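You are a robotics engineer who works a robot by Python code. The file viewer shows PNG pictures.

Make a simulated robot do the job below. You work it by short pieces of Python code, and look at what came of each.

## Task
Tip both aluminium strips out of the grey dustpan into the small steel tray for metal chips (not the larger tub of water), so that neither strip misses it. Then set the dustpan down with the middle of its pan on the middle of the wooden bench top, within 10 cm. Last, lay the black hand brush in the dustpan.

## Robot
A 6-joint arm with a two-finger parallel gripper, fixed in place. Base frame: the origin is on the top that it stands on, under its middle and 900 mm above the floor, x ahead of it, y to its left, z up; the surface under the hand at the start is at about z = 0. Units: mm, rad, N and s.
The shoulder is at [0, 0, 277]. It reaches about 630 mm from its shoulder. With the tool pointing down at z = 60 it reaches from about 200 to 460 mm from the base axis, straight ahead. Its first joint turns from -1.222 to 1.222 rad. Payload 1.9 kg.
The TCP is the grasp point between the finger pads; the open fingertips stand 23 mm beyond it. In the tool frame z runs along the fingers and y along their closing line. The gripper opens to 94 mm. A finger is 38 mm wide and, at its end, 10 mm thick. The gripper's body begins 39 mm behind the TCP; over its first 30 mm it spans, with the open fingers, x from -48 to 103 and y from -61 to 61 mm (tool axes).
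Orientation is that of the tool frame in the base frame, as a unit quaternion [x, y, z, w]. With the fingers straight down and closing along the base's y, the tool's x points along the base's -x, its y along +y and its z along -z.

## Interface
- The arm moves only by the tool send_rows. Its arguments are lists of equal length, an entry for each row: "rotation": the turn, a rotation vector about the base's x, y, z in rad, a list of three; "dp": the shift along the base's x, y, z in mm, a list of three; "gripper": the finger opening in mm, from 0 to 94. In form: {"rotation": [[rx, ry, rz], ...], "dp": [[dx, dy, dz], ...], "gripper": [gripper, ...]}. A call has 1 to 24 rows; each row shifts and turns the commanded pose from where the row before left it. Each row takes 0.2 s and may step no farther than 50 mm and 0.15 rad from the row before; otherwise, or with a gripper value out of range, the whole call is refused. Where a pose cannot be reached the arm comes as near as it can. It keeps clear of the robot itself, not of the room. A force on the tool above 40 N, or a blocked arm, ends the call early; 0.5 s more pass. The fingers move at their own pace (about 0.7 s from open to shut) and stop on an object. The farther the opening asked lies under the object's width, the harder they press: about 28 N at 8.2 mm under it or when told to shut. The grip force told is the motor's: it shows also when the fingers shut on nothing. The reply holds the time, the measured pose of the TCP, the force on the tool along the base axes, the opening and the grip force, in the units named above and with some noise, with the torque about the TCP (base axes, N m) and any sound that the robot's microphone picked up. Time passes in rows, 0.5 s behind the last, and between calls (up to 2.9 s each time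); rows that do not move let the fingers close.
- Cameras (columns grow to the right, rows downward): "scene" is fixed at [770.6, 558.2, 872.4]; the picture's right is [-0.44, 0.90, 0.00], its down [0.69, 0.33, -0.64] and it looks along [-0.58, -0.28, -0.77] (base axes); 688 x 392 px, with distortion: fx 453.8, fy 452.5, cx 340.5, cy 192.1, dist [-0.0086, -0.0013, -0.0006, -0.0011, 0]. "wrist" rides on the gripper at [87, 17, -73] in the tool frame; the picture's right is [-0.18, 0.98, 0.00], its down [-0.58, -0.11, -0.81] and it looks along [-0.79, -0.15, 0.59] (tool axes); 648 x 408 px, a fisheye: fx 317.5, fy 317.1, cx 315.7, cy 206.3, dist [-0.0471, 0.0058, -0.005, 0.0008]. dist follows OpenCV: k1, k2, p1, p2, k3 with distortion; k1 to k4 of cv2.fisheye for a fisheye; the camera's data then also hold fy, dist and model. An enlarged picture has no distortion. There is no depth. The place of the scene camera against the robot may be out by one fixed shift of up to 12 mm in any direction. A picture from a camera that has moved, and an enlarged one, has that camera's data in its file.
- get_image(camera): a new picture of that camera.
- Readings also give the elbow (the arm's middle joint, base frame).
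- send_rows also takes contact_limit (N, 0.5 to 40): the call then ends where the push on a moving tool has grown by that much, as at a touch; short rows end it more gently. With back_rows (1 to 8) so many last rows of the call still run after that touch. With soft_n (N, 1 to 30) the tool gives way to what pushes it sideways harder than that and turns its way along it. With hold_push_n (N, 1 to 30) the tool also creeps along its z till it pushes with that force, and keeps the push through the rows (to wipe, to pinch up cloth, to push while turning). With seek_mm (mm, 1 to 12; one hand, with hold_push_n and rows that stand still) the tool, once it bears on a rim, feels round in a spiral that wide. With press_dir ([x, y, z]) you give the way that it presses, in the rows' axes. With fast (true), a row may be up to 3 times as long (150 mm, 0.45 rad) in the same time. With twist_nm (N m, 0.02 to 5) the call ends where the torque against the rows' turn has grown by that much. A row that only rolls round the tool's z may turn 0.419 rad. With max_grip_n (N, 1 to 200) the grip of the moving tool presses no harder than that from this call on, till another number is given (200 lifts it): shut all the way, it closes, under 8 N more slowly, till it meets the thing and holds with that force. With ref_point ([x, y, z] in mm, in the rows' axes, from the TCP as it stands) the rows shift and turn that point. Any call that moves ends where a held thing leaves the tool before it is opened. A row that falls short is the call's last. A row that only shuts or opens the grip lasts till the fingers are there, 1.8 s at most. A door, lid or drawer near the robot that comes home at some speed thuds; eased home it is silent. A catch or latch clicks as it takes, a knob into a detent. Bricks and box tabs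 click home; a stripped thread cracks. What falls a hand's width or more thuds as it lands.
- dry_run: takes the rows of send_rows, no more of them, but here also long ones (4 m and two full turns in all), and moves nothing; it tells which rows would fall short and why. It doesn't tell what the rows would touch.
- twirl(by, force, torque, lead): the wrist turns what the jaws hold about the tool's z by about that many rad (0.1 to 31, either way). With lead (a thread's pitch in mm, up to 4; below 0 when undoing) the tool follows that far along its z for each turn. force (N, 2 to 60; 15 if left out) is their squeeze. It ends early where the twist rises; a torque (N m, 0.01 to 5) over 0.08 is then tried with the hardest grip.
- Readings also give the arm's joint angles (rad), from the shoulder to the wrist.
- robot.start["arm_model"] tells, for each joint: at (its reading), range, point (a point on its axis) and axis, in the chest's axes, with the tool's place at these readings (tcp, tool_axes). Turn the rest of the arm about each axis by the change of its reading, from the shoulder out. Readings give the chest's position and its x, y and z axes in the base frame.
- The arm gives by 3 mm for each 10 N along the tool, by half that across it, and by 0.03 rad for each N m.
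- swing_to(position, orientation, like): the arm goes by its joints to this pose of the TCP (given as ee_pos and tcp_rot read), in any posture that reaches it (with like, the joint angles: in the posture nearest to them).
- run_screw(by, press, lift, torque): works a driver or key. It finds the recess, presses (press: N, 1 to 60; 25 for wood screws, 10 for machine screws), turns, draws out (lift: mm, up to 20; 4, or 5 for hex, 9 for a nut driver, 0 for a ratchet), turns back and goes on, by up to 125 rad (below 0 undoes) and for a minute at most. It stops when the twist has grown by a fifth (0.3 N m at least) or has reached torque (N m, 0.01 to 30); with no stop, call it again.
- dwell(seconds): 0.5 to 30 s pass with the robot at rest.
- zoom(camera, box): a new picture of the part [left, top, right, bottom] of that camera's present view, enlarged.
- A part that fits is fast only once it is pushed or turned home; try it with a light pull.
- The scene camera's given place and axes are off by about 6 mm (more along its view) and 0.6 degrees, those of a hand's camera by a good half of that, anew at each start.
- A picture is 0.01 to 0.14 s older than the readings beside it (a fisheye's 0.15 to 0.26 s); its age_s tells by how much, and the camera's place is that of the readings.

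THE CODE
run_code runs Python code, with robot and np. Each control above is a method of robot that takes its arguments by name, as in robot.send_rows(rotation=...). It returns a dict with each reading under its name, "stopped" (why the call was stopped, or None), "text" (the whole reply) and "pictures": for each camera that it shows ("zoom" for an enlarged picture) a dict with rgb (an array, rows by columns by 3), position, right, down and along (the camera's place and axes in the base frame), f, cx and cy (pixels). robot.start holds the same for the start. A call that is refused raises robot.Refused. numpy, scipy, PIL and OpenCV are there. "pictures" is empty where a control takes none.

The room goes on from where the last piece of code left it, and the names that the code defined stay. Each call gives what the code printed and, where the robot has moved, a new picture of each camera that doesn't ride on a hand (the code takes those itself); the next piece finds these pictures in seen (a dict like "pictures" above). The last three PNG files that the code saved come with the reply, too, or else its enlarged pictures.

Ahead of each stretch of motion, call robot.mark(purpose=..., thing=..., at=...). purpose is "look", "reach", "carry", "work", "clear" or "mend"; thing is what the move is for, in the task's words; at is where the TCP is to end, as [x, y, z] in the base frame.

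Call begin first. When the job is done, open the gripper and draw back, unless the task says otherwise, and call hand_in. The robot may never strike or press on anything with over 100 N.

Request:
begin()

```text
The code runs in /workdir/runs/start0.
time: 0.0
ee_pos: [146.3, 214.6, 413.8]
tcp_rot: [0.001, 1.0, 0.002, 0.001]
force: [-1.0, -0.7, 0.7]
torque: [0.02, -0.05, 0.01]
opening: 93.9
grasp_force: 0.1
joint angles: [-0.969, 0.147, 0.0, 1.285, -0.726, 2.117, 0.243]
elbow: [35.0, 52.2, 530.2]
chest position: [1.1, -0.4, 276.7]
chest axes: [[1.0, -0.0002, 0.0], [0.0002, 1.0, 0.0], [0.0, 0.0, 1.0]]
at 0 s; pictures: scene
```

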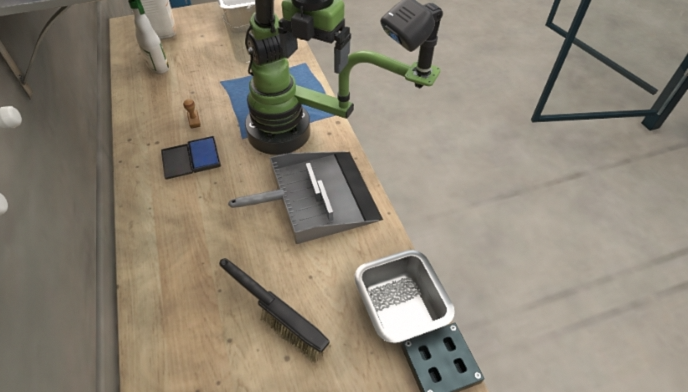

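```python
print(robot.start.keys())
print(robot.start['arm_model'])
print(robot.start['text'])
for k,v in robot.start['pictures'].items():
    print(k,{a:b for a,b in v.items() if a!='rgb'})
from PIL import Image
import cv2
w=robot.get_image(camera='wrist')
print(w['text'])
print({a:b for a,b in w['pictures']['wrist'].items() if a!='rgb'})
Image.fromarray(w['pictures']['wrist']['rgb']).resize((1296,816),Image.LANCZOS).save('w0.png')
Image.fromarray(robot.start['pictures']['scene']['rgb']).resize((1376,784),Image.LANCZOS).save('s0.png')
```

```text
dict_keys(['stopped', 'text', 'time', 'ee_pos', 'tcp_rot', 'force', 'torque', 'opening', 'grasp_force', 'joint angles', 'elbow', 'chest position', 'chest axes', 'pictures', 'arm_model'])
{'at': [-0.96901, 0.14608, 0.0, 1.28386, -0.72623, 2.11796, 0.24208], 'range': [[-1.18682, 1.18682], [-1.46608, 2.05949], [0.0, 0.0], [0.03491, 2.56563], [-2.86234, 2.86234], [-2.86234, 2.86234], [-3.00197, 3.00197]], 'point': [[0.0, 0.0, -107.0], [0.0, 0.0, 0.0], [6.4, 9.3, 76.5], [34.9, 50.8, 251.3], [69.2, 100.8, 284.5], [146.4, 213.2, 303.8], [146.3, 213.2, 243.8]], 'axis': [[0.0, 0.0, -1.0], [-0.8243, 0.5661, 0.0], [0.0, 0.0, 0.0], [-0.8243, 0.5661, 0.0], [0.5605, 0.8162, 0.1404], [-0.2077, 0.8413, -0.4991], [-0.0008, 0.001, -1.0]], 'slides': [False, False, False, False, False, False, False], 'tcp': [146.3, 213.3, 136.8], 'tool_axes': [[-1.0, 0.0003, 0.0007], [0.0003, 1.0, 0.001], [-0.0008, 0.001, -1.0]]}
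time: 0.0
ee_pos: [146.3, 214.6, 413.8]
tcp_rot: [0.001, 1.0, 0.002, 0.001]
force: [-1.0, -0.7, 0.7]
torque: [0.02, -0.05, 0.01]
opening: 93.9
grasp_force: 0.1
joint angles: [-0.969, 0.147, 0.0, 1.285, -0.726, 2.117, 0.243]
elbow: [35.0, 52.2, 530.2]
chest position: [1.1, -0.4, 276.7]
chest axes: [[1.0, -0.0002, 0.0], [0.0002, 1.0, 0.0], [0.0, 0.0, 1.0]]
scene {'position': array([770.6, 558.2, 872.4]), 'right': array([-0.4367,  0.8996,  0.    ]), 'down': array([ 0.6895,  0.3347, -0.6423]), 'along': array([-0.5779, -0.2805, -0.7664]), 'f': 453.8, 'cx': 340.5, 'cy': 192.1, 'fy': 452.5, 'dist': array([-0.0086, -0.0013, -0.0006, -0.0011,  0.    ]), 'model': 'radial', 'age_s': 0.065}
wrist {'position': array([ 58.4, 231.4, 487.2]), 'right': array([ 1.845e-01,  9.828e-01, -4.000e-04]), 'down': array([ 0.5827, -0.109 ,  0.8052]), 'along': array([ 0.7914, -0.1488, -0.5929]), 'f': 317.5, 'cx': 315.7, 'cy': 206.3, 'fy': 317.1, 'dist': array([-0.0471,  0.0058, -0.005 ,  0.0008]), 'model': 'fisheye', 'age_s': 0.196}
taken
{'position': array([ 58.4, 231.4, 487.2]), 'right': array([ 1.845e-01,  9.828e-01, -4.000e-04]), 'down': array([ 0.5827, -0.109 ,  0.8052]), 'along': array([ 0.7914, -0.1488, -0.5929]), 'f': 317.5, 'cx': 315.7, 'cy': 206.3, 'fy': 317.1, 'dist': array([-0.0471,  0.0058, -0.005 ,  0.0008]), 'model': 'fisheye', 'age_s': 0.196}
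at 0 s; pictures: w0.png, s0.png
```

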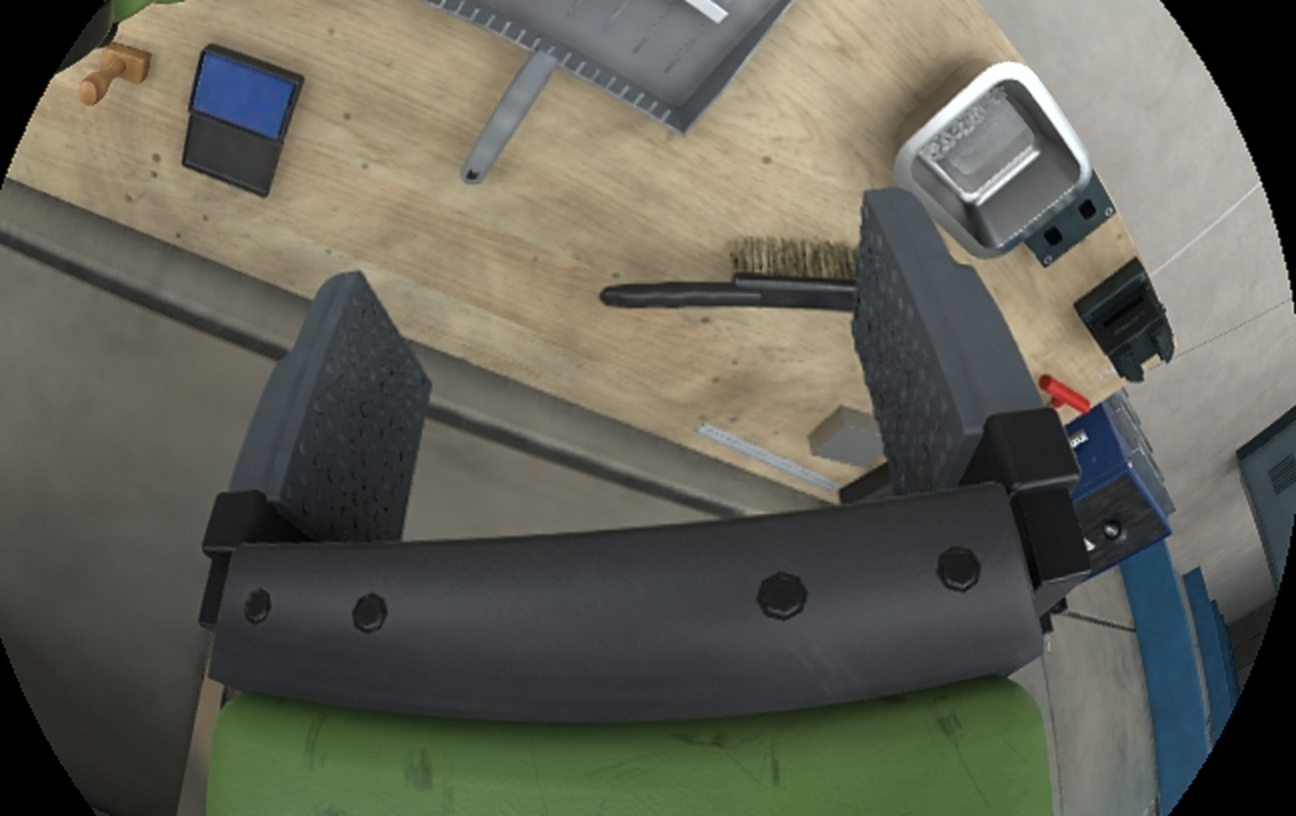

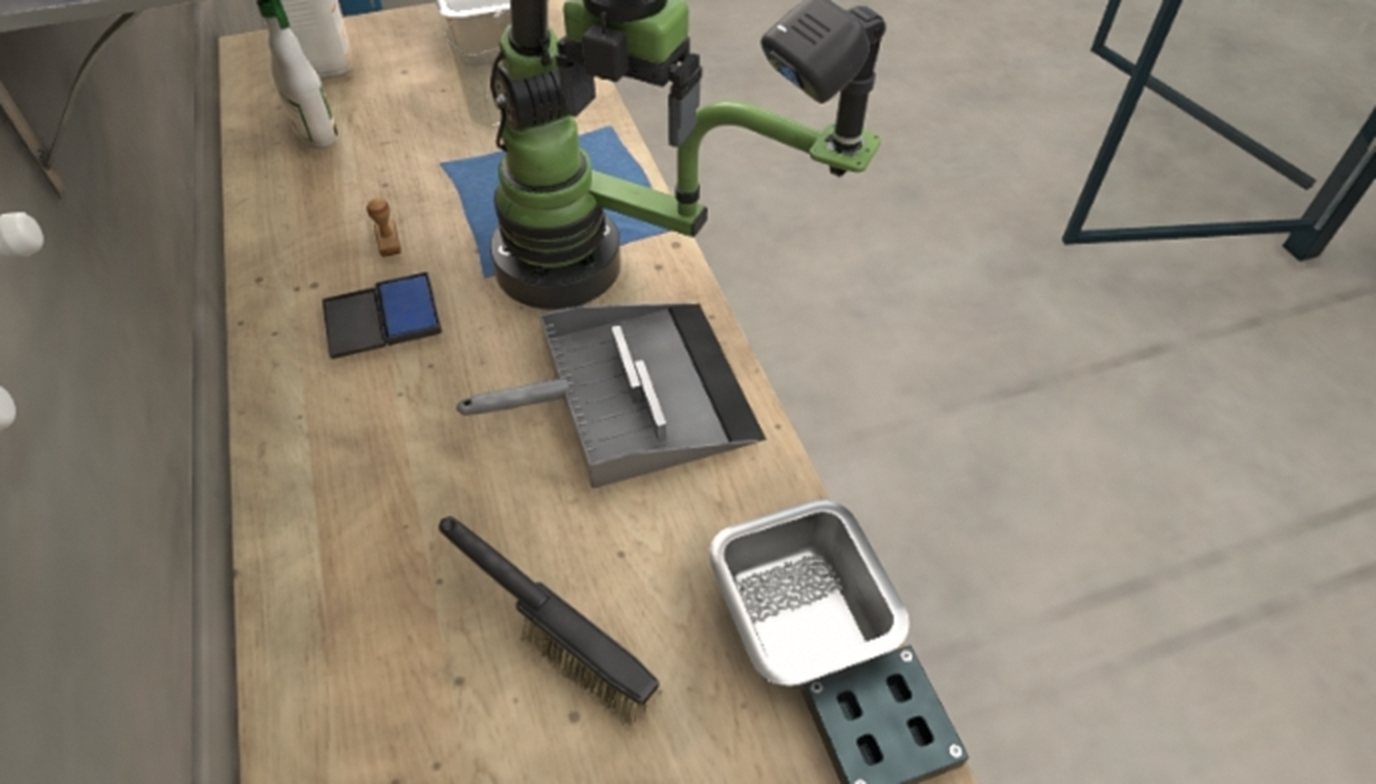

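```python
from scipy.spatial.transform import Rotation as Rot
def ray(c,u,v):
    m=c.get('model'); fy=c.get('fy',c['f'])
    K=np.array([[c['f'],0,c['cx']],[0,fy,c['cy']],[0,0,1.]])
    p=np.array([[[u,v]]],float)
    if m=='fisheye': q=cv2.fisheye.undistortPoints(p,K,np.array(c['dist'],float))[0,0]
    elif m=='radial': q=cv2.undistortPoints(p,K,np.array(c['dist'],float))[0,0]
    else: q=np.array([(u-c['cx'])/c['f'],(v-c['cy'])/fy])
    if m=='fisheye':
        x=np.array([(u-c['cx'])/c['f'],(v-c['cy'])/fy]); td=np.linalg.norm(x); t=td; k=c['dist']
        for i in range(30):
            t=td/(1+k[0]*t**2+k[1]*t**4+k[2]*t**6+k[3]*t**8)
        l=np.r_[x/max(td,1e-9)*np.sin(t),np.cos(t)]
    else: l=np.r_[q,1]
    d=l[0]*np.array(c['right'])+l[1]*np.array(c['down'])+l[2]*np.array(c['along'])
    return np.array(c['position'],float),d/np.linalg.norm(d)
def onz(c,u,v,z=0):
    o,d=ray(c,u,v); return o+d*(z-o[2])/d[2]
def proj(c,P):
    P=np.atleast_2d(np.array(P,float))-c['position']
    L=np.c_[P@c['right'],P@c['down'],P@c['along']]
    m=c.get('model'); fy=c.get('fy',c['f'])
    if m=='fisheye':
        r=np.hypot(L[:,0],L[:,1]); t=np.arctan2(r,L[:,2]); k=c['dist']
        td=t*(1+k[0]*t**2+k[1]*t**4+k[2]*t**6+k[3]*t**8)
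        x=L[:,:2]/r[:,None]*td[:,None]
    else:
        x=L[:,:2]/L[:,2:]
        if m=='radial':
            k1,k2,p1,p2,k3=c['dist']; r2=(x**2).sum(1); f=1+k1*r2+k2*r2**2+k3*r2**3
            x=np.c_[x[:,0]*f+2*p1*x[:,0]*x[:,1]+p2*(r2+2*x[:,0]**2), x[:,1]*f+p1*(r2+2*x[:,1]**2)+2*p2*x[:,0]*x[:,1]]
    return np.c_[x[:,0]*c['f']+c['cx'],x[:,1]*fy+c['cy']]
def tri(*obs):
    A=np.zeros((3,3));b=np.zeros(3); rs=[]
    for c,u,v in obs:
        o,d=ray(c,u,v); M=np.eye(3)-np.outer(d,d); A+=M; b+=M@o; rs.append((o,M))
    p=np.linalg.solve(A,b)
    return p,[round(float(np.linalg.norm(M@(p-o))),1) for o,M in rs]
np.set_printoptions(precision=3,suppress=True,linewidth=150)
S0=robot.start['pictures']['scene']; W0=w['pictures']['wrist']
def zoom(cam,box,name):
    z=robot.zoom(camera=cam,box=box)['pictures']['zoom']
    Image.fromarray(z['rgb']).save(name); print(name,z['rgb'].shape,z['f'],z['cx'],z['cy'],z.get('model'))
    return z
Z1=zoom('scene',[220,135,400,255],'z1.png')
Z2=zoom('scene',[335,235,495,365],'z2.png')
Z3=zoom('scene',[200,245,350,375],'z3.png')
for n,p in dict(farleft=(110,19),nearleft=(120,391),rightnear=(486,391),rightmid=(350,125),far2=(219,1)).items(): print(n,onz(S0,*p))
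```

```text
z1.png (389, 688, 3) 1464.9 442.2 184.7 None
z2.png (389, 688, 3) 1345.1 122.1 -127.6 None
z3.png (389, 688, 3) 1347.7 538.4 -157.7 None
farleft [-268.854 -894.157    0.   ]
nearleft [719.997  83.743   0.   ]
rightnear [426.428 688.756   0.   ]
rightmid [-125.375  153.592    0.   ]
far2 [-555.604 -610.178    0.   ]
at 0 s; pictures: z1.png, z2.png, z3.png
```

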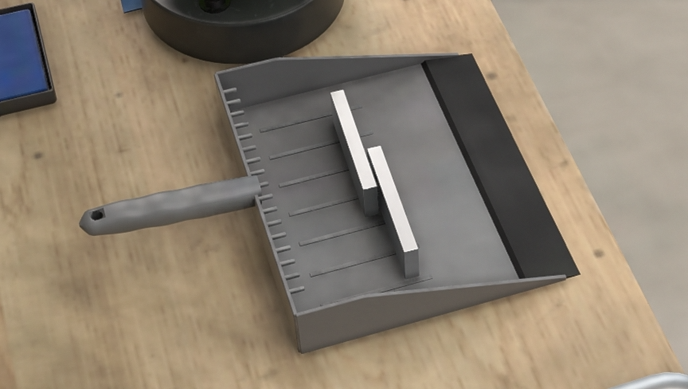

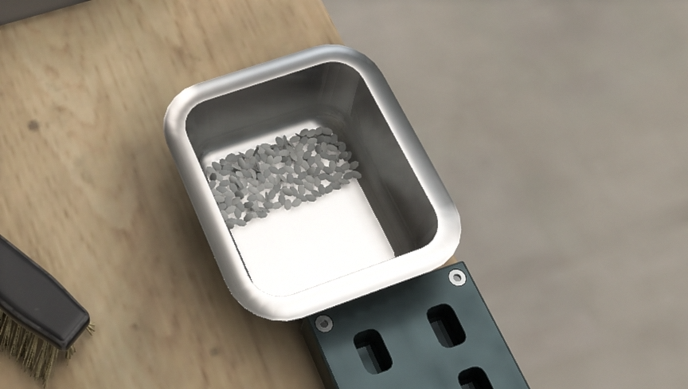

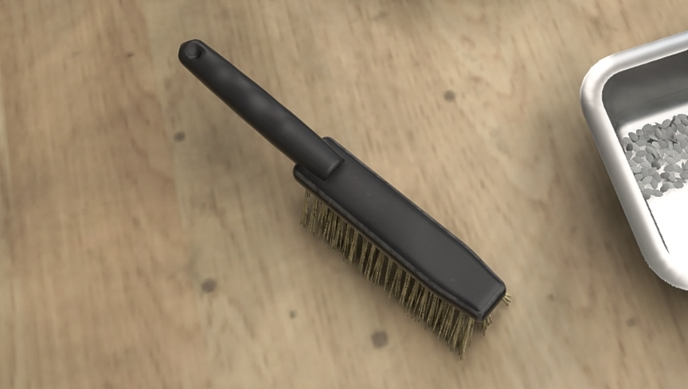

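```python
s2=np.sqrt(.5)
def uv2xy(u,v): return np.array([(u-v)*s2,(u+v)*s2])
def xy2uv(p): return np.array([(p[0]+p[1])*s2,(p[1]-p[0])*s2]+list(p[2:]))
def ortho(c,z=0,ur=(-1000,1300),vr=(-600,400),res=1.6,grid=100):
    us=np.arange(ur[0],ur[1],res); vs=np.arange(vr[1],vr[0],-res)
    U,V=np.meshgrid(us,vs); X,Y=uv2xy(U,V)
    P=np.c_[X.ravel(),Y.ravel(),np.full(X.size,z)]
    q=proj(c,P).astype(np.float32)
    if c.get('model')!='fisheye':
        q[((P-c['position'])@c['along'])<0]=-1
    im=cv2.remap(c['rgb'],q[:,0].reshape(U.shape),q[:,1].reshape(U.shape),cv2.INTER_CUBIC).copy()
    ov=im.copy()
    for u in range(int(np.ceil(ur[0]/grid)*grid),ur[1],grid):
        x=int(round((u-ur[0])/res)); cv2.line(ov,(x,0),(x,im.shape[0]),(255,255,0),1); cv2.putText(im,str(u),(x+2,12),0,0.4,(255,0,0),1);cv2.putText(ov,str(u),(x+2,12),0,0.4,(255,0,0),1)
    for v in range(int(np.ceil(vr[0]/grid)*grid),vr[1],grid):
        y=int(round((vr[1]-v)/res)); cv2.line(ov,(0,y),(im.shape[1],y),(255,255,0),1); cv2.putText(im,str(v),(2,y-2),0,0.4,(255,0,0),1);cv2.putText(ov,str(v),(2,y-2),0,0.4,(255,0,0),1)
    return cv2.addWeighted(im,.7,ov,.3,0)
Image.fromarray(ortho(S0)).save('o1.png'); Image.fromarray(ortho(W0)).save('o2.png')
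Z4=zoom('wrist',[420,100,640,300],'z4.png')
```

```text
z4.png (648, 648, 3) 151.1 323.8 323.8 None
at 0 s; pictures: o1.png, o2.png, z4.png
```

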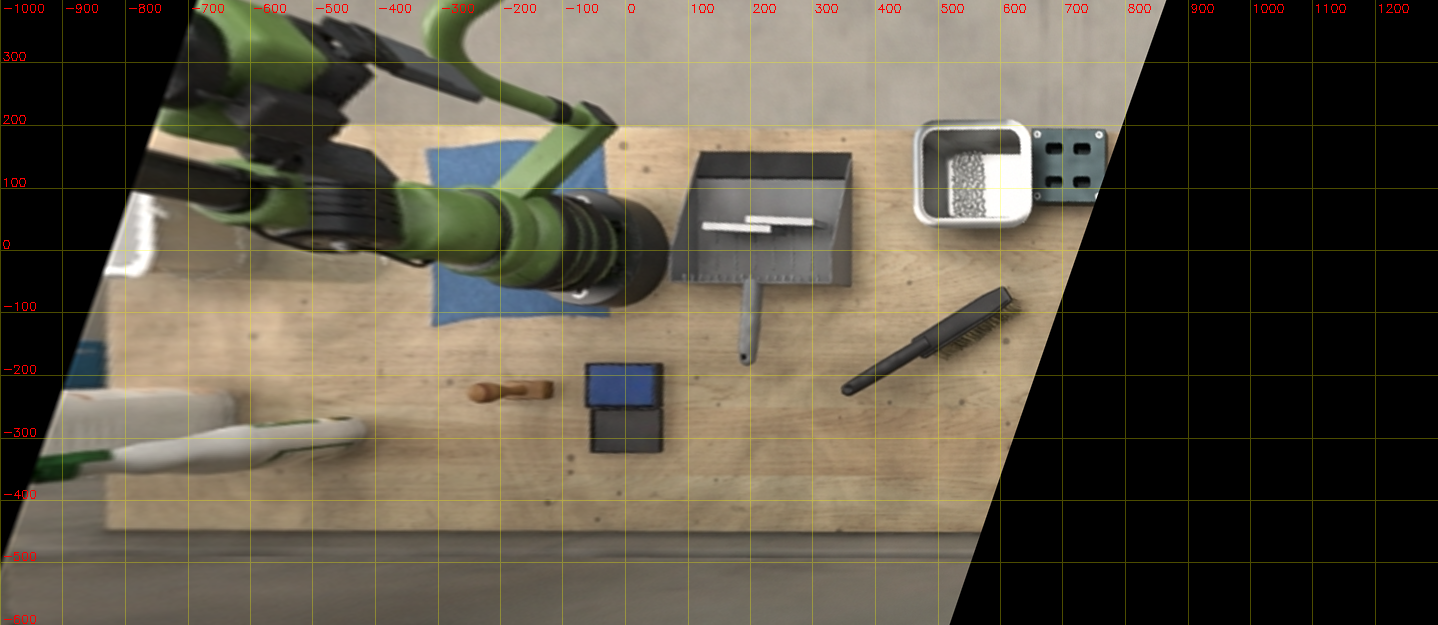

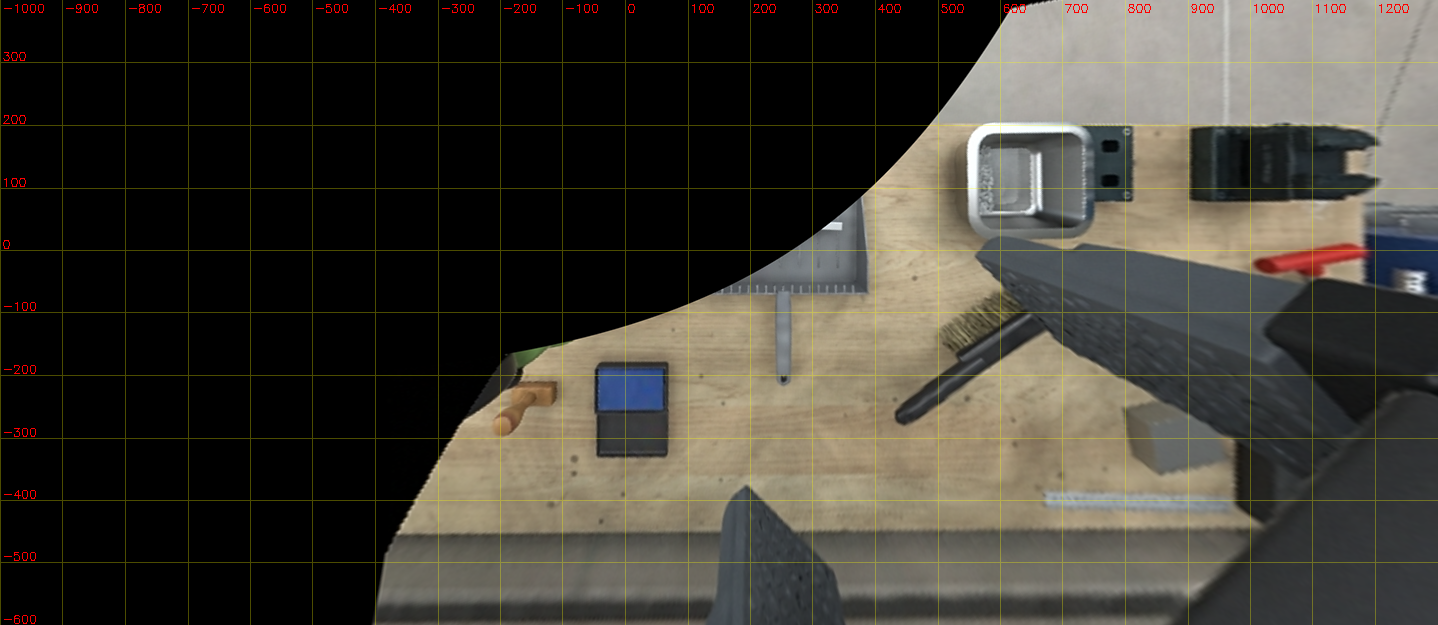

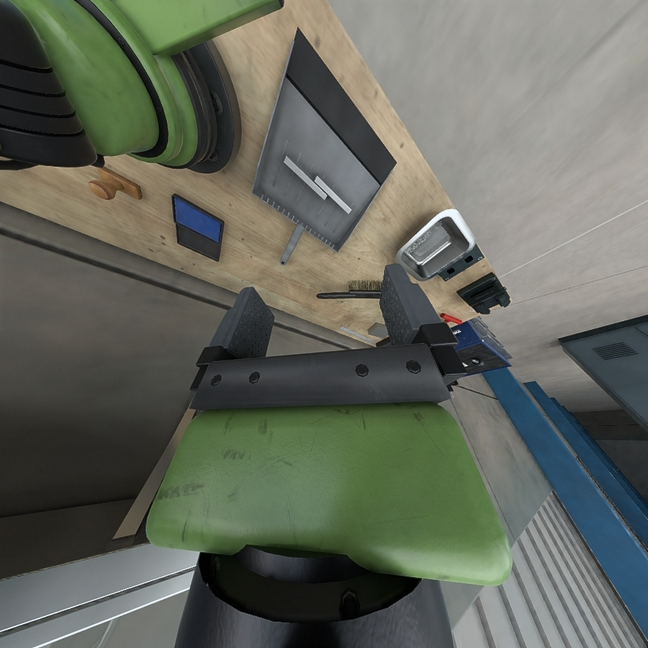

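```python
Z5=zoom('wrist',[210,0,400,110],'z5.png')
Z6=zoom('wrist',[440,25,560,140],'z6.png')
Z7=zoom('wrist',[290,100,450,175],'z7.png')
for z in (Z4,Z5,Z6,Z7): print({a:b for a,b in z.items() if a!='rgb'})
```

```text
z5.png (648, 648, 3) 857.7 363.9 814.6 None
z6.png (648, 648, 3) 772.3 -327.6 773.8 None
z7.png (648, 648, 3) 1152.0 97.6 599.0 None
{'position': array([ 58.4, 231.4, 487.2]), 'right': array([ 0.184,  0.983, -0.   ]), 'down': array([ 0.583, -0.109,  0.805]), 'along': array([ 0.791, -0.149, -0.593]), 'f': 151.1, 'cx': 323.8, 'cy': 323.8, 'age_s': 0.196}
{'position': array([ 58.4, 231.4, 487.2]), 'right': array([ 0.184,  0.983, -0.   ]), 'down': array([ 0.583, -0.109,  0.805]), 'along': array([ 0.791, -0.149, -0.593]), 'f': 857.7, 'cx': 363.9, 'cy': 814.6, 'age_s': 0.196}
{'position': array([ 58.4, 231.4, 487.2]), 'right': array([ 0.184,  0.983, -0.   ]), 'down': array([ 0.583, -0.109,  0.805]), 'along': array([ 0.791, -0.149, -0.593]), 'f': 772.3, 'cx': -327.6, 'cy': 773.8, 'age_s': 0.196}
{'position': array([ 58.4, 231.4, 487.2]), 'right': array([ 0.184,  0.983, -0.   ]), 'down': array([ 0.583, -0.109,  0.805]), 'along': array([ 0.791, -0.149, -0.593]), 'f': 1152.0, 'cx': 97.6, 'cy': 599.0, 'age_s': 0.196}
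at 0 s; pictures: z5.png, z6.png, z7.png
```

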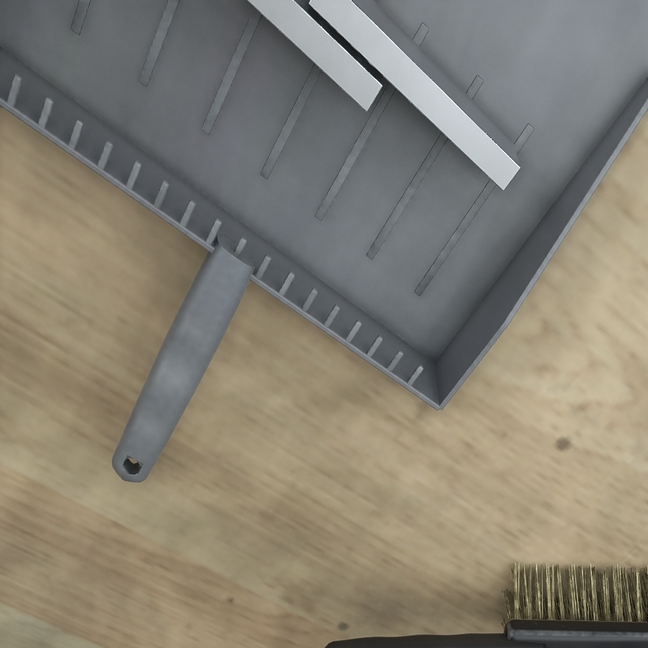

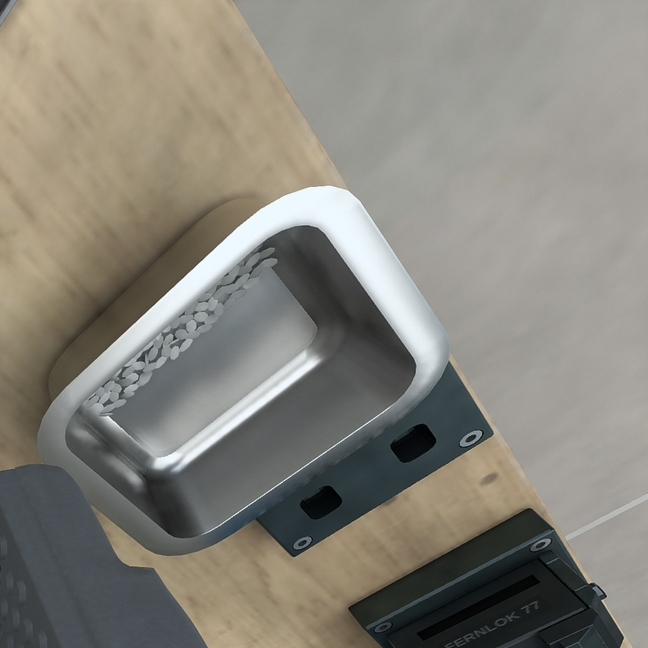

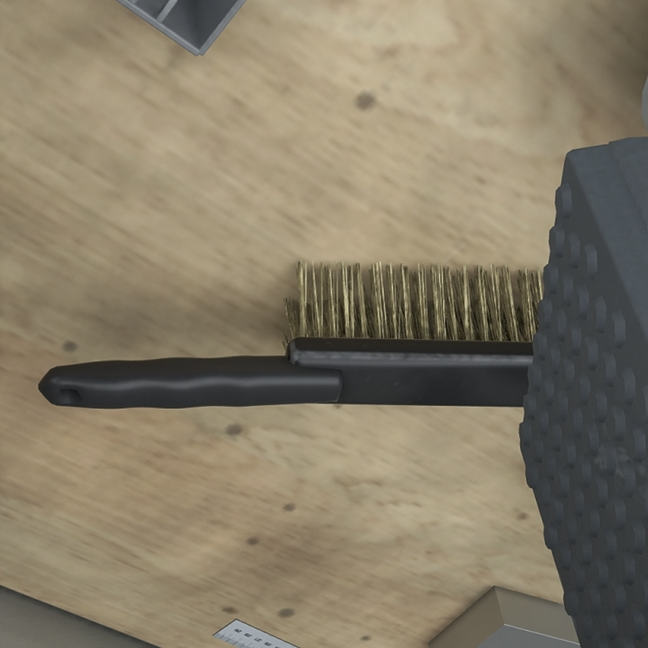

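```python
for n,a,b in [('K1',(Z7,365,101),(Z3,450,96)),('K2',(Z7,69,346),(Z3,179,136)),('K3',(Z7,234,429),(Z3,208,286))]:
    print(n,xy2uv(onz(*a)),xy2uv(onz(*b)),xy2uv(tri(a,b)[0]),tri(a,b)[1])
def T(n,*o):
    p,e=tri(*o); print(n,'xyz',p.round(1),'uv',xy2uv(p).round(1),e); return p
T('hole',(Z5,132,465),(Z1,97,214))
T('hroot',(Z5,236,256),(Z1,259,184))
T('backcorner top',(Z5,441,408),(Z1,296,315))
T('stripB end1',(Z5,503,190),(Z1,404,251))
T('stripB end2',(Z5,520,167),(Z1,418,249))
T('stripA end1',(Z5,366,110),(Z1,363,188))
T('stripA end2',(Z5,382,85),(Z1,377,186))
T('stripB start',(Z5,309,3),(Z1,367,148))
T('brush hole',(Z7,68,393),(Z3,194,49))
T('brush hroot',(Z7,341,388),(Z3,336,167))
T('lip near',(Z4,397,162),(Z1,580,275))
T('lip far',(Z4,298,28),(Z1,471,54))
T('backcorner2 top',(Z4,252,192),(Z1,216,72))
print(xy2uv(onz(Z1,301,352)),xy2uv(onz(Z1,580,275)),xy2uv(onz(Z1,471,54)))
Z8=zoom('scene',[222,170,302,220],'z8.png')
Z9=zoom('scene',[280,145,395,250],'z9.png')
Z10=zoom('scene',[230,0,460,160],'z10.png')
```

```text
K1 [464.383 -44.558   0.   ] [455.755 -50.802   0.   ] [460.389 -47.252   4.726] [4.5, 4.5]
K2 [ 432.993 -239.352    0.   ] [ 423.269 -242.942    0.   ] [ 429.211 -239.202    5.62 ] [3.8, 3.8]
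K3 [ 549.005 -237.581   -0.   ] [ 539.213 -242.933    0.   ] [ 544.244 -238.486    5.19 ] [4.5, 4.5]
hole xyz [291.9  57.5  63. ] uv [ 247.  -165.8   63. ] [3.3, 3.3]
hroot xyz [209.5 140.7  51.8] uv [247.6 -48.6  51.8] [3.4, 3.4]
backcorner top xyz [298.1 223.3  51.5] uv [368.7 -52.9  51.5] [4.5, 4.5]
stripB end1 xyz [210.2 261.1  42.1] uv [333.3  36.   42.1] [4.7, 4.7]
stripB end2 xyz [203.4 268.9  41. ] uv [334.   46.3  41. ] [4.7, 4.7]
stripA end1 xyz [171.4 207.2  41.6] uv [267.7  25.3  41.6] [4.4, 4.4]
stripA end2 xyz [164.7 215.2  41.1] uv [268.6  35.7  41.1] [4.2, 4.2]
stripB start xyz [135.2 191.5  41.5] uv [231.   39.8  41.5] [4.5, 4.5]
brush hole xyz [439.4 141.5  78.5] uv [ 410.8 -210.6   78.5] [4.3, 4.3]
brush hroot xyz [468.1 271.4  70.6] uv [ 522.9 -139.1   70.6] [4.8, 4.8]
lip near xyz [146.2 373.9   4.1] uv [367.7 161.    4.1] [5.5, 5.5]
lip far xyz [-24.2 204.3   5.1] uv [127.4 161.6   5.1] [4.6, 4.6]
backcorner2 top xyz [125.2  52.2  50.8] uv [125.4 -51.7  50.8] [3.6, 3.6]
[362.175 -56.106   0.   ] [364.261 156.9     0.   ] [121.254 158.93    0.   ]
z8.png (389, 688, 3) 3517.9 952.1 171.4 None
z9.png (389, 688, 3) 1673.6 354.9 174.3 None
z10.png (389, 688, 3) 1096.3 332.6 466.3 None
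at 0 s; pictures: z8.png, z9.png, z10.png
```

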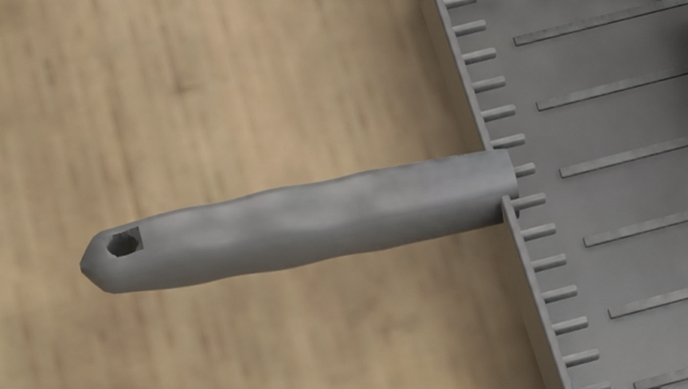

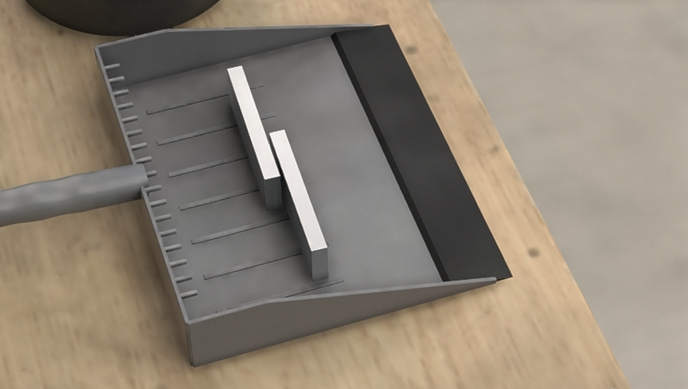

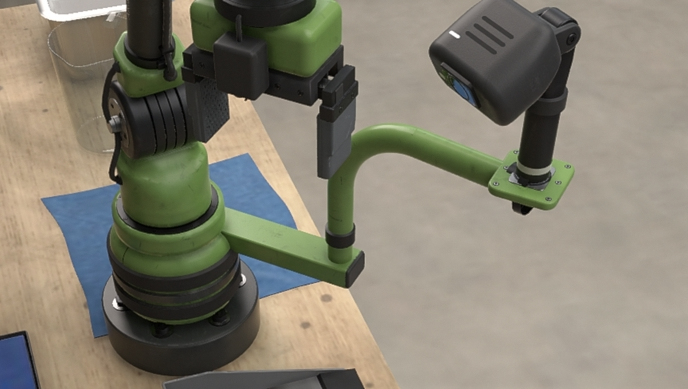

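```python
AM=robot.start['arm_model']; CH=np.array([0,0,277.])
JI=[0,1,3,4,5,6]
Q0=np.array(AM['at'])[JI]; PT=np.array(AM['point'])[JI]+CH; AX=np.array(AM['axis'])[JI]; AX/=np.linalg.norm(AX,axis=1)[:,None]
RG=np.array(AM['range'])[JI]; TCP0=np.array(AM['tcp'])+CH; R0=Rot.from_matrix(np.array(AM['tool_axes']).T).as_matrix()
def rodr(a,t):
    K=np.array([[0,-a[2],a[1]],[a[2],0,-a[0]],[-a[1],a[0],0]]); return np.eye(3)+np.sin(t)*K+(1-np.cos(t))*K@K
def fk(q,full=False):
    R=np.eye(3); t=np.zeros(3); pts=[]
    for i in range(6):
        pts.append(R@PT[i]+t)
        Ri=rodr(AX[i],q[i]-Q0[i]); t=R@(PT[i]-Ri@PT[i])+t; R=R@Ri
    return (R@TCP0+t,R@R0,pts) if full else (R@TCP0+t,R@R0)
from scipy.optimize import least_squares
def ik(p,R,q0):
    def f(q):
        a,b=fk(q); return np.r_[a-p,200*Rot.from_matrix(b@R.T).as_rotvec()]
    s=least_squares(f,np.clip(q0,RG[:,0]+1e-6,RG[:,1]-1e-6),bounds=(RG[:,0],RG[:,1]),max_nfev=60)
    return s.x,np.linalg.norm(s.fun)
Z11=zoom('scene',[270,0,370,80],'z11.png')
im=Z11['rgb'].copy()
p0=np.array(robot.start['ee_pos']); Rs=Rot.from_quat(robot.start['tcp_rot']).as_matrix()
im=cv2.resize(im,None,fx=2,fy=2,interpolation=cv2.INTER_CUBIC)
for t in [(0,0,0),(-19,47,23),(19,47,23),(-19,57,23),(19,57,23),(-19,-47,23),(19,-47,23),(-16,61,-39),(16,61,-39),(-16,-61,-39),(-48,0,-39),(-48,0,-69),(87,17,-73)]:
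    q=proj(Z11,p0+Rs@np.array(t))[0]*2
    cv2.circle(im,tuple(int(x) for x in q),3,(255,0,0),-1); cv2.putText(im,str(t),(int(q[0])+4,int(q[1])),0,0.4,(255,255,0),1)
Image.fromarray(im).save('z11.png')
a=[ortho(c,z,(470,730),(0,240),0.6,50) for z in (65,80) for c in (Z2,Z6)]
Image.fromarray(np.vstack([np.hstack(a[:2]),np.hstack(a[2:])])).save('o1.png')
```

```text
z11.png (389, 688, 3) 2191.3 442.6 931.3 None
at 0 s; pictures: z11.png, o1.png
```

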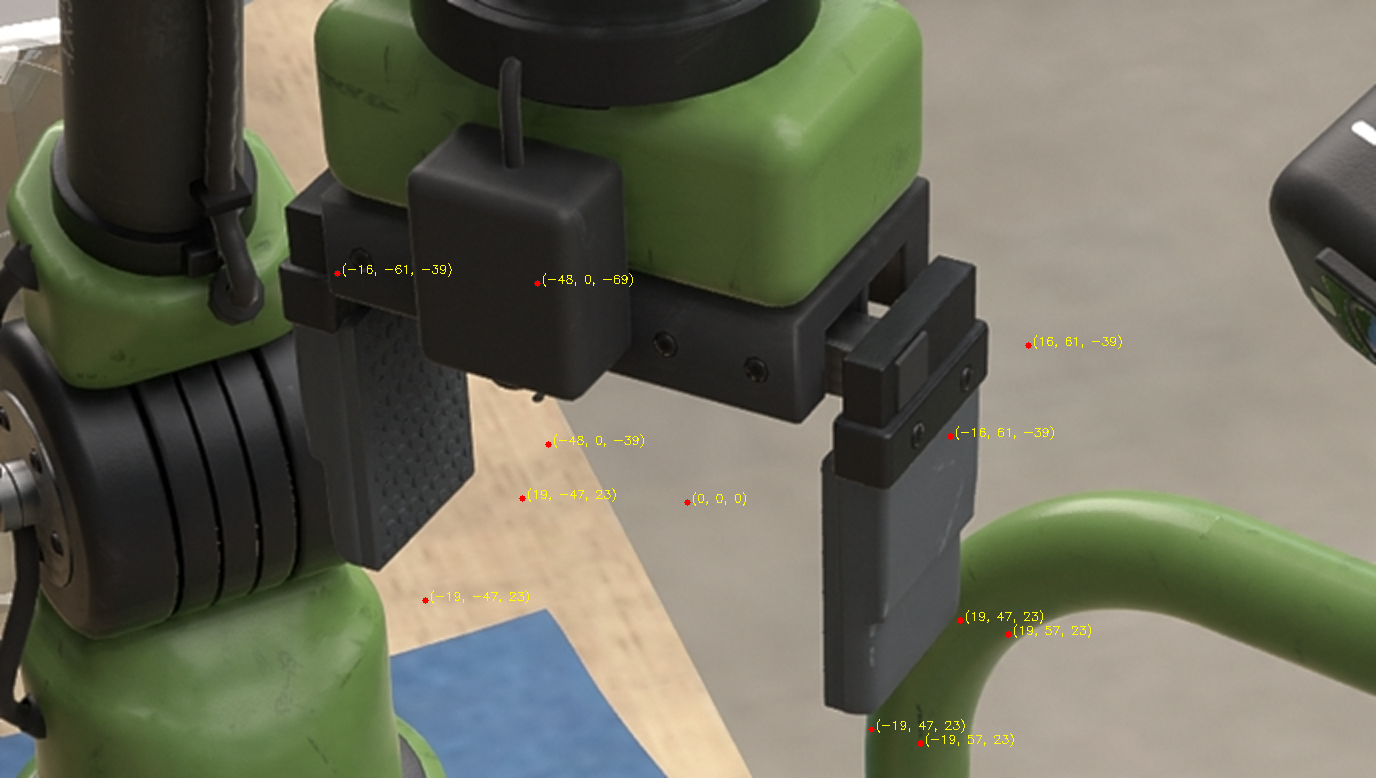

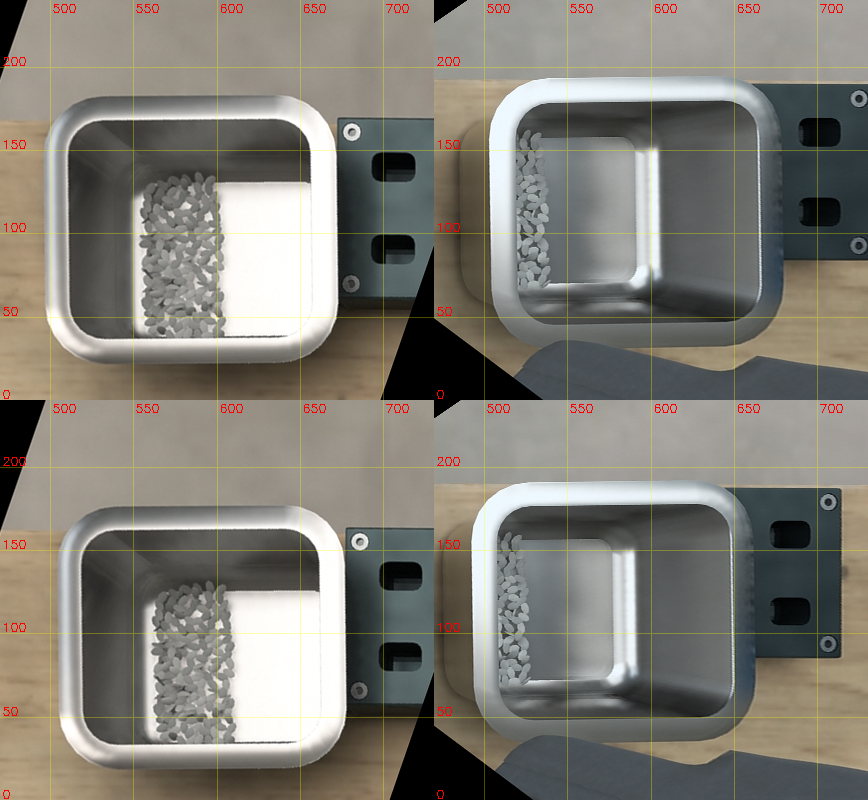

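```python
CAL=np.zeros(12)
def cs(c,x=None):
    x=CAL if x is None else x
    d=dict(c); R=Rot.from_rotvec(x[3:6]).as_matrix()
    d['position']=c['position']+x[:3]
    for k in('right','down','along'): d[k]=R@c[k]
    return d
def cw(c,x=None):
    x=CAL if x is None else x
    d=dict(c); B=np.c_[c['right'],c['down'],c['along']]; R=Rot.from_rotvec(B@x[9:12]).as_matrix()
    d['position']=c['position']+B@x[6:9]
    for k in('right','down','along'): d[k]=R@c[k]
    return d
def C(c,x=None): return cs(c,x) if abs(c['position'][2]-872.4)<.5 else cw(c,x)
tl=lambda t:p0+Rs@np.array(t,float)
known=[(Z11,413,352.5,tl((-19,47,23))),(Z11,436.5,357,tl((-19,57,23))),(Z11,190,284.5,tl((-19,-47,23))),(Z11,237,235,tl((19,-47,23))),
(W0,179.5,135.5,tl((19,-47,23))),(W0,215.5,190.5,tl((-19,-47,23))),(W0,432,95.5,tl((19,47,23))),(W0,426,162.5,tl((-19,47,23)))]
for c,u,v,P in known: print(proj(c,P),u,v)
pairs=[([(Z7,365,101),(Z3,450,96)],0),([(Z7,69,346),(Z3,179,136)],0),([(Z7,234,429),(Z3,208,286)],0),
([(W0,78,79.5),(S0,129.5,140)],0),
([(Z5,132,465),(Z1,97,214)],None),([(Z5,441,408),(Z1,296,315)],None),([(Z5,503,190),(Z1,404,251)],None),([(Z5,366,110),(Z1,363,188)],None),
([(Z7,68,393),(Z3,194,49)],None),([(Z4,397,162),(Z1,580,275)],1),([(Z4,298,28),(Z1,471,54)],1),([(Z4,252,192),(Z1,216,72)],None),([(Z6,471,439),(S0,477.5,375)],None)]
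def calres(x):
    r=list(x[:3]/8)+list(x[3:6]/.008)+list(x[6:9]/2.5)+list(x[9:]/.005)
    for c,u,v,P in known:
        o,d=ray(C(c,x),u,v); r+=list(np.cross(P-o,d)/1.5)
    for obs,z in pairs:
        ob=[(C(c,x),u,v) for c,u,v in obs]; P,_=tri(*ob)
        for c,u,v in ob:
            o,d=ray(c,u,v); r+=list(np.cross(P-o,d)/1.)
        if z is not None: r.append((P[2]-z)/1.5)
    return np.array(r)
s=least_squares(calres,CAL,x_scale=[1,1,1,.001,.001,.001]*2); CAL=s.x; print(CAL[:3],CAL[3:6]*57.3,CAL[6:9],CAL[9:]*57.3,s.cost)
def T(n,*o):
    p,e=tri(*[(C(c),u,v) for c,u,v in o]); print(n,'xyz',p.round(1),'uv',xy2uv(p).round(1),e); return p
for obs,z in pairs: T('',*obs)
T('hroot',(Z5,236,256),(Z1,259,184));T('htip',(Z5,127,481),(Z8,80,266))
T('brush hroot',(Z7,341,388),(Z3,336,167)); T('brush tip',(Z7,38,386),(Z3,180,46))
def onplane(c,u,v,p,n):
    o,d=ray(C(c),u,v); return o+d*((p-o)@n)/(d@n)
for n,a in [('rail corner',(Z11,399,211)),('box corner',(Z11,287,200)),('box corner2',(Z11,213,178)),('rail edge w',(W0,300,268))]:
    print(n,Rs.T@(onplane(*a,tl((0,0,-39)),Rs[:,2])-p0))
print('strip bottom',xy2uv(onz(C(Z9),313,281,3)),'top',xy2uv(onz(C(Z9),311,251,38)),xy2uv(onz(C(Z9),227,68,38)))
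```

```text
[[435.768 364.704]] 413 352.5
[[460.392 371.831]] 436.5 357
[[212.573 300.098]] 190 284.5
[[261.45  249.114]] 237 235
[[195.273 132.099]] 179.5 135.5
[[228.391 188.958]] 215.5 190.5
[[429.727  97.786]] 432 95.5
[[424.384 166.045]] 426 162.5
[-19.616 -16.797 -29.044] [ 0.386  0.662 -0.413] [9.839 0.759 3.608] [ 1.33  -1.232 -2.323] 254.75171287958824
 xyz [340.4 286.8   2.2] uv [443.5 -38.    2.2] [0.2, 0.2]
 xyz [451.1 134.3   7.1] uv [ 414.  -224.     7.1] [1.5, 1.5]
 xyz [528.9 213.    2.1] uv [ 524.6 -223.4    2.1] [0.7, 0.7]
 xyz [ 180.6 -344.4   -8. ] uv [-115.8 -371.3   -8. ] [7.9, 7.9]
 xyz [278.4  61.6  68.9] uv [ 240.4 -153.3   68.9] [3.7, 3.7]
 xyz [283.1 221.1  51.8] uv [356.5 -43.9  51.8] [0.4, 0.4]
 xyz [197.1 257.5  41.4] uv [321.5  42.7  41.4] [0.5, 0.5]
 xyz [159.6 204.8  42. ] uv [257.6  32.   42. ] [1.6, 1.6]
 xyz [420.5 143.1  79.7] uv [ 398.5 -196.2   79.7] [0.1, 0.1]
 xyz [132.1 367.1  -0.3] uv [353.  166.2  -0.3] [0.3, 0.3]
 xyz [-38.8 198.9  -1.8] uv [113.2 168.1  -1.8] [2.4, 2.4]
 xyz [115.8  54.2  56.4] uv [120.2 -43.6  56.4] [5.2, 5.2]
 xyz [391.2 654.8  13.1] uv [739.6 186.3  13.1] [1.3, 1.3]
hroot xyz [197.7 140.8  54.9] uv [239.3 -40.2  54.9] [3.1, 3.1]
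htip xyz [288.8  53.5  65.1] uv [ 242.  -166.4   65.1] [3.6, 3.6]
brush hroot xyz [447.2 267.8  67. ] uv [ 505.6 -126.9   67. ] [1.9, 1.9]
brush tip xyz [419.7 129.   73. ] uv [ 388.  -205.6   73. ] [0.8, 0.8]
rail corner [-31.985  43.26  -39.   ]
box corner [-42.321   7.607 -39.   ]
box corner2 [-41.36  -20.594 -39.   ]
rail edge w [ 18.438   9.146 -39.   ]
strip bottom [316.935  45.544   3.   ] top [319.868  43.569  38.   ] [155.302  39.689  38.   ]
at 0 s; pictures: none, as the robot has not moved
```

```python
CAL=np.zeros(12)
ZA=zoom('scene',[100,110,330,260],'za.png'); ZB=zoom('wrist',[60,20,330,150],'zb.png'); ZC=zoom('scene',[100,240,370,391],'zc.png')
a=[ortho(c,0,(-150,700),(-470,0),0.7,100) for c in (ZA,ZC,ZB,W0)]
Image.fromarray(np.vstack([np.maximum(a[0],a[1]),a[2]])).save('o1.png')
import os
for f in('za.png','zb.png','zc.png'): os.remove(f)
```

```text
za.png (389, 688, 3) 1170.0 667.8 212.3 None
zb.png (648, 648, 3) 443.9 624.6 591.7 None
zc.png (389, 688, 3) 1152.7 612.5 -121.3 None
at 0 s; pictures: o1.png
```

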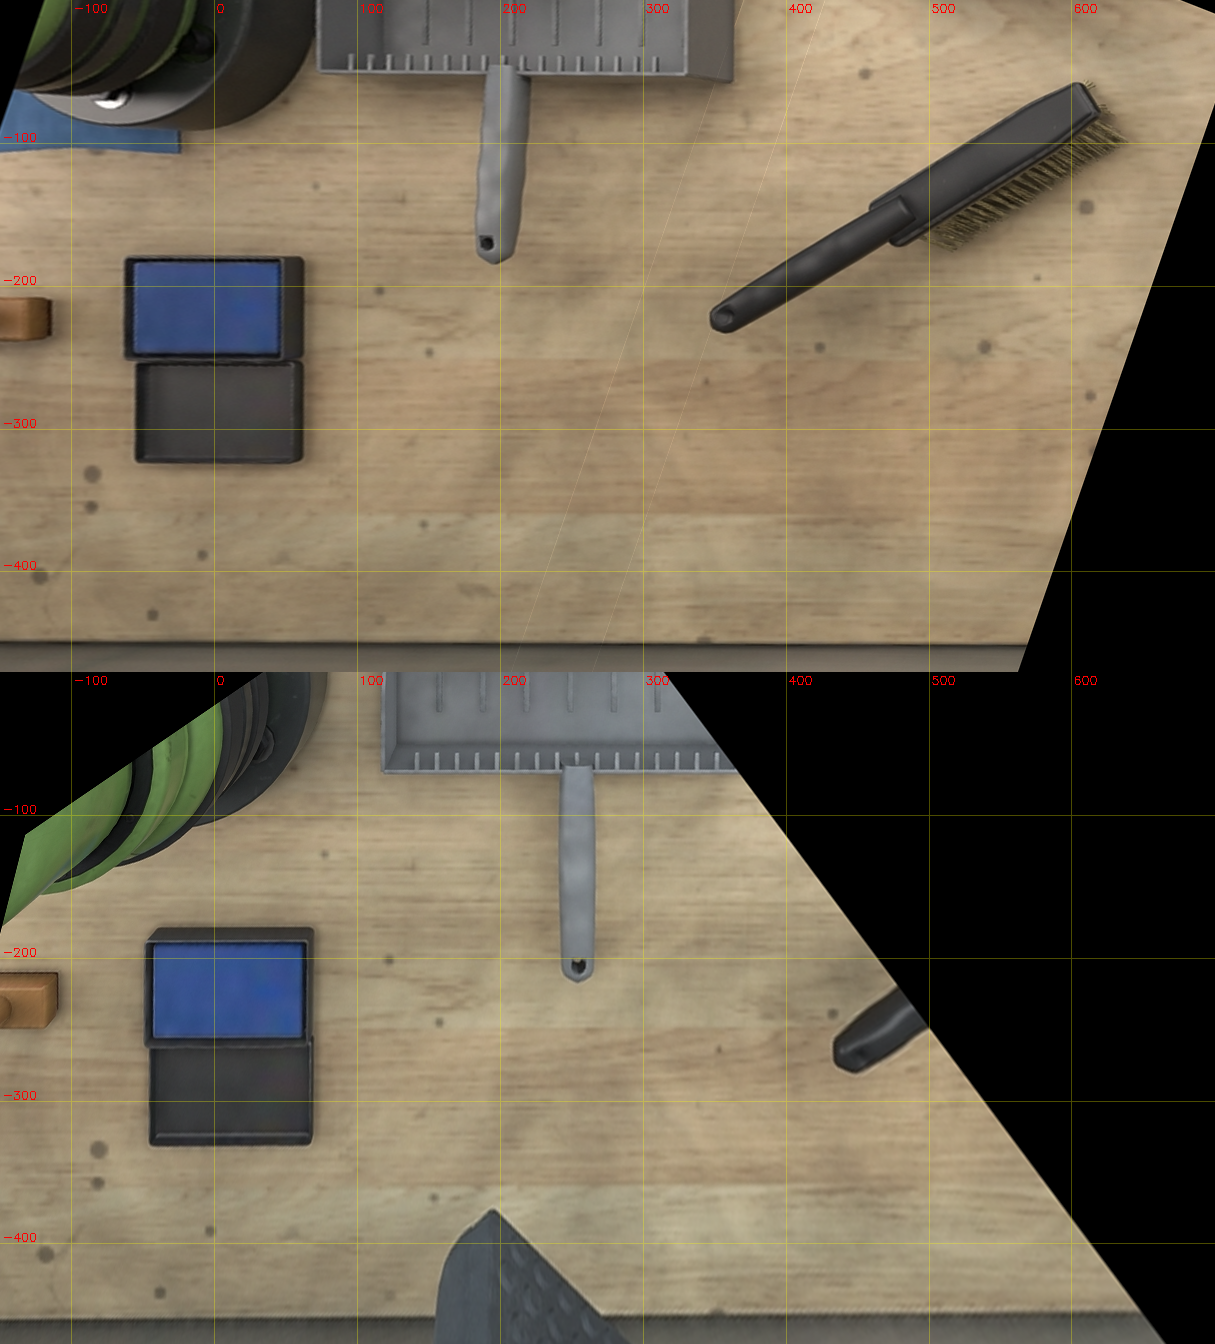

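```python
def o2p(c,x,y): 
    xy=uv2xy(-150+.7*x,-.7*y); return (c,*proj(c,[xy[0],xy[1],0])[0])
kn=[((92,474),(98,1149.5)),((91.5,507),(97.5,1183)),((202,555),(210,1230.5)),((152.5,615),(160,1292.5)),((40,577),(46,1254)),((379,290.5),(389,959.5)),((429,353),(439,1022.5)),((423.5,524.5),(434,1197.5)),((316,186),(324.5,854)),((706.5,381.5),(719,1049))]
pairs=[p for i,p in enumerate(pairs) if i!=3]
P2=[([o2p(ZA,*a),o2p(ZB,b[0],b[1]-672)],0) for a,b in kn]
pairs0=list(pairs); pairs=pairs+P2
known=known[:4]
s=least_squares(calres,CAL,x_scale=[1,1,1,.001,.001,.001]*2); CAL=s.x; print(CAL[:3],CAL[3:6]*57.3,CAL[6:9],CAL[9:]*57.3,s.cost)
for obs,z in pairs: T('',*obs)
T('hroot',(Z5,236,256),(Z1,259,184));T('htip',(Z5,127,481),(Z8,80,266))
T('brush hroot',(Z7,341,388),(Z3,336,167)); T('brush tip',(Z7,38,386),(Z3,180,46))
for n,a in [('rail corner',(Z11,399,211)),('box corner',(Z11,287,200)),('box corner2',(Z11,213,178)),('rail edge w',(W0,300,268))]:
    print(n,Rs.T@(onplane(*a,tl((0,0,-39)),Rs[:,2])-p0), Rs.T@(onplane(*a,tl((0,0,-46)),Rs[:,2])-p0))
print('strip bottom',xy2uv(onz(C(Z9),313,281,3)),'top',xy2uv(onz(C(Z9),311,251,38)),xy2uv(onz(C(Z9),227,68,38)))
for c,u,v,P in known: print(proj(C(c),P),u,v)
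```

```text
[ 0.833 10.429  1.026] [ 0.161 -0.094  0.071] [ 0.343 -2.177  6.161] [0.011 0.099 0.455] 8.758206954395568
 xyz [361.2 298.7   0.3] uv [466.6 -44.2   0.3] [0.3, 0.3]
 xyz [474.2 140.2   0.2] uv [ 434.4 -236.2    0.2] [0.3, 0.3]
 xyz [555.8 222.   -0.4] uv [ 549.9 -236.    -0.4] [0.1, 0.1]
 xyz [292.8  64.   59.1] uv [ 252.3 -161.8   59.1] [0.1, 0.1]
 xyz [299.8 229.5  47.3] uv [374.3 -49.7  47.3] [0.0, 0.0]
 xyz [212.2 267.7  38.1] uv [339.3  39.2  38.1] [0.0, 0.0]
 xyz [173.3 213.8  38. ] uv [273.8  28.6  38. ] [0.0, 0.0]
 xyz [440.5 147.   73.4] uv [ 415.4 -207.5   73.4] [0.2, 0.2]
 xyz [148.8 381.2  -0.4] uv [374.7 164.4  -0.4] [0.7, 0.7]
 xyz [-21.5 211.6   1.6] uv [134.4 164.8   1.6] [0.5, 0.5]
 xyz [127.3  60.   48.8] uv [132.5 -47.5  48.8] [0.3, 0.3]
 xyz [418.2 676.4  28.3] uv [773.9 182.6  28.3] [0.5, 0.5]
 xyz [ 179.  -280.7    0.3] uv [ -71.9 -325.1    0.3] [0.2, 0.2]
 xyz [ 195.  -297.3    0.2] uv [ -72.4 -348.1    0.2] [0.2, 0.2]
 xyz [ 273.  -266.7   -0. ] uv [   4.4 -381.6   -0. ] [0.1, 0.1]
 xyz [ 278.4 -320.5    0.1] uv [ -29.8 -423.5    0.1] [0.1, 0.1]
 xyz [ 204.2 -357.1   -0.1] uv [-108.1 -396.9   -0.1] [0.1, 0.1]
 xyz [229.5 -48.7   0.3] uv [ 127.8 -196.7    0.3] [0.0, 0.0]
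 xyz [284.7 -55.4  -0.2] uv [ 162.1 -240.5   -0.2] [0.1, 0.1]
 xyz [ 366.9 -142.8   -0.1] uv [ 158.4 -360.4   -0.1] [0.3, 0.3]
 xyz [146.7 -28.4   0.3] uv [  83.6 -123.8    0.3] [0.1, 0.1]
 xyz [435.5  67.4  -0.3] uv [ 355.6 -260.3   -0.3] [0.2, 0.2]
hroot xyz [211.  147.4  48.5] uv [253.4 -45.   48.5] [0.6, 0.6]
htip xyz [303.6  55.5  55. ] uv [ 253.9 -175.4   55. ] [0.2, 0.2]
brush hroot xyz [470.1 277.2  65.7] uv [ 528.4 -136.4   65.7] [0.1, 0.1]
brush tip xyz [439.7 132.5  66. ] uv [ 404.6 -217.2   66. ] [0.2, 0.2]
rail corner [-26.315  46.829 -39.   ] [-36.347  52.026 -46.   ]
box corner [-37.174   8.898 -39.   ] [-47.025  14.73  -46.   ]
box corner2 [-36.261 -21.109 -39.   ] [-46.127 -14.774 -46.   ]
rail edge w [ 24.182   1.891 -39.   ] [ 38.603   5.421 -46.   ]
strip bottom [337.873  40.151   3.   ] top [339.919  38.806  38.   ] [171.52   33.156  38.   ]
[[411.189 351.973]] 413 352.5
[[435.6   359.107]] 436.5 357
[[189.846 287.293]] 190 284.5
[[239.202 236.734]] 237 235
at 0 s; pictures: none, as the robot has not moved
```

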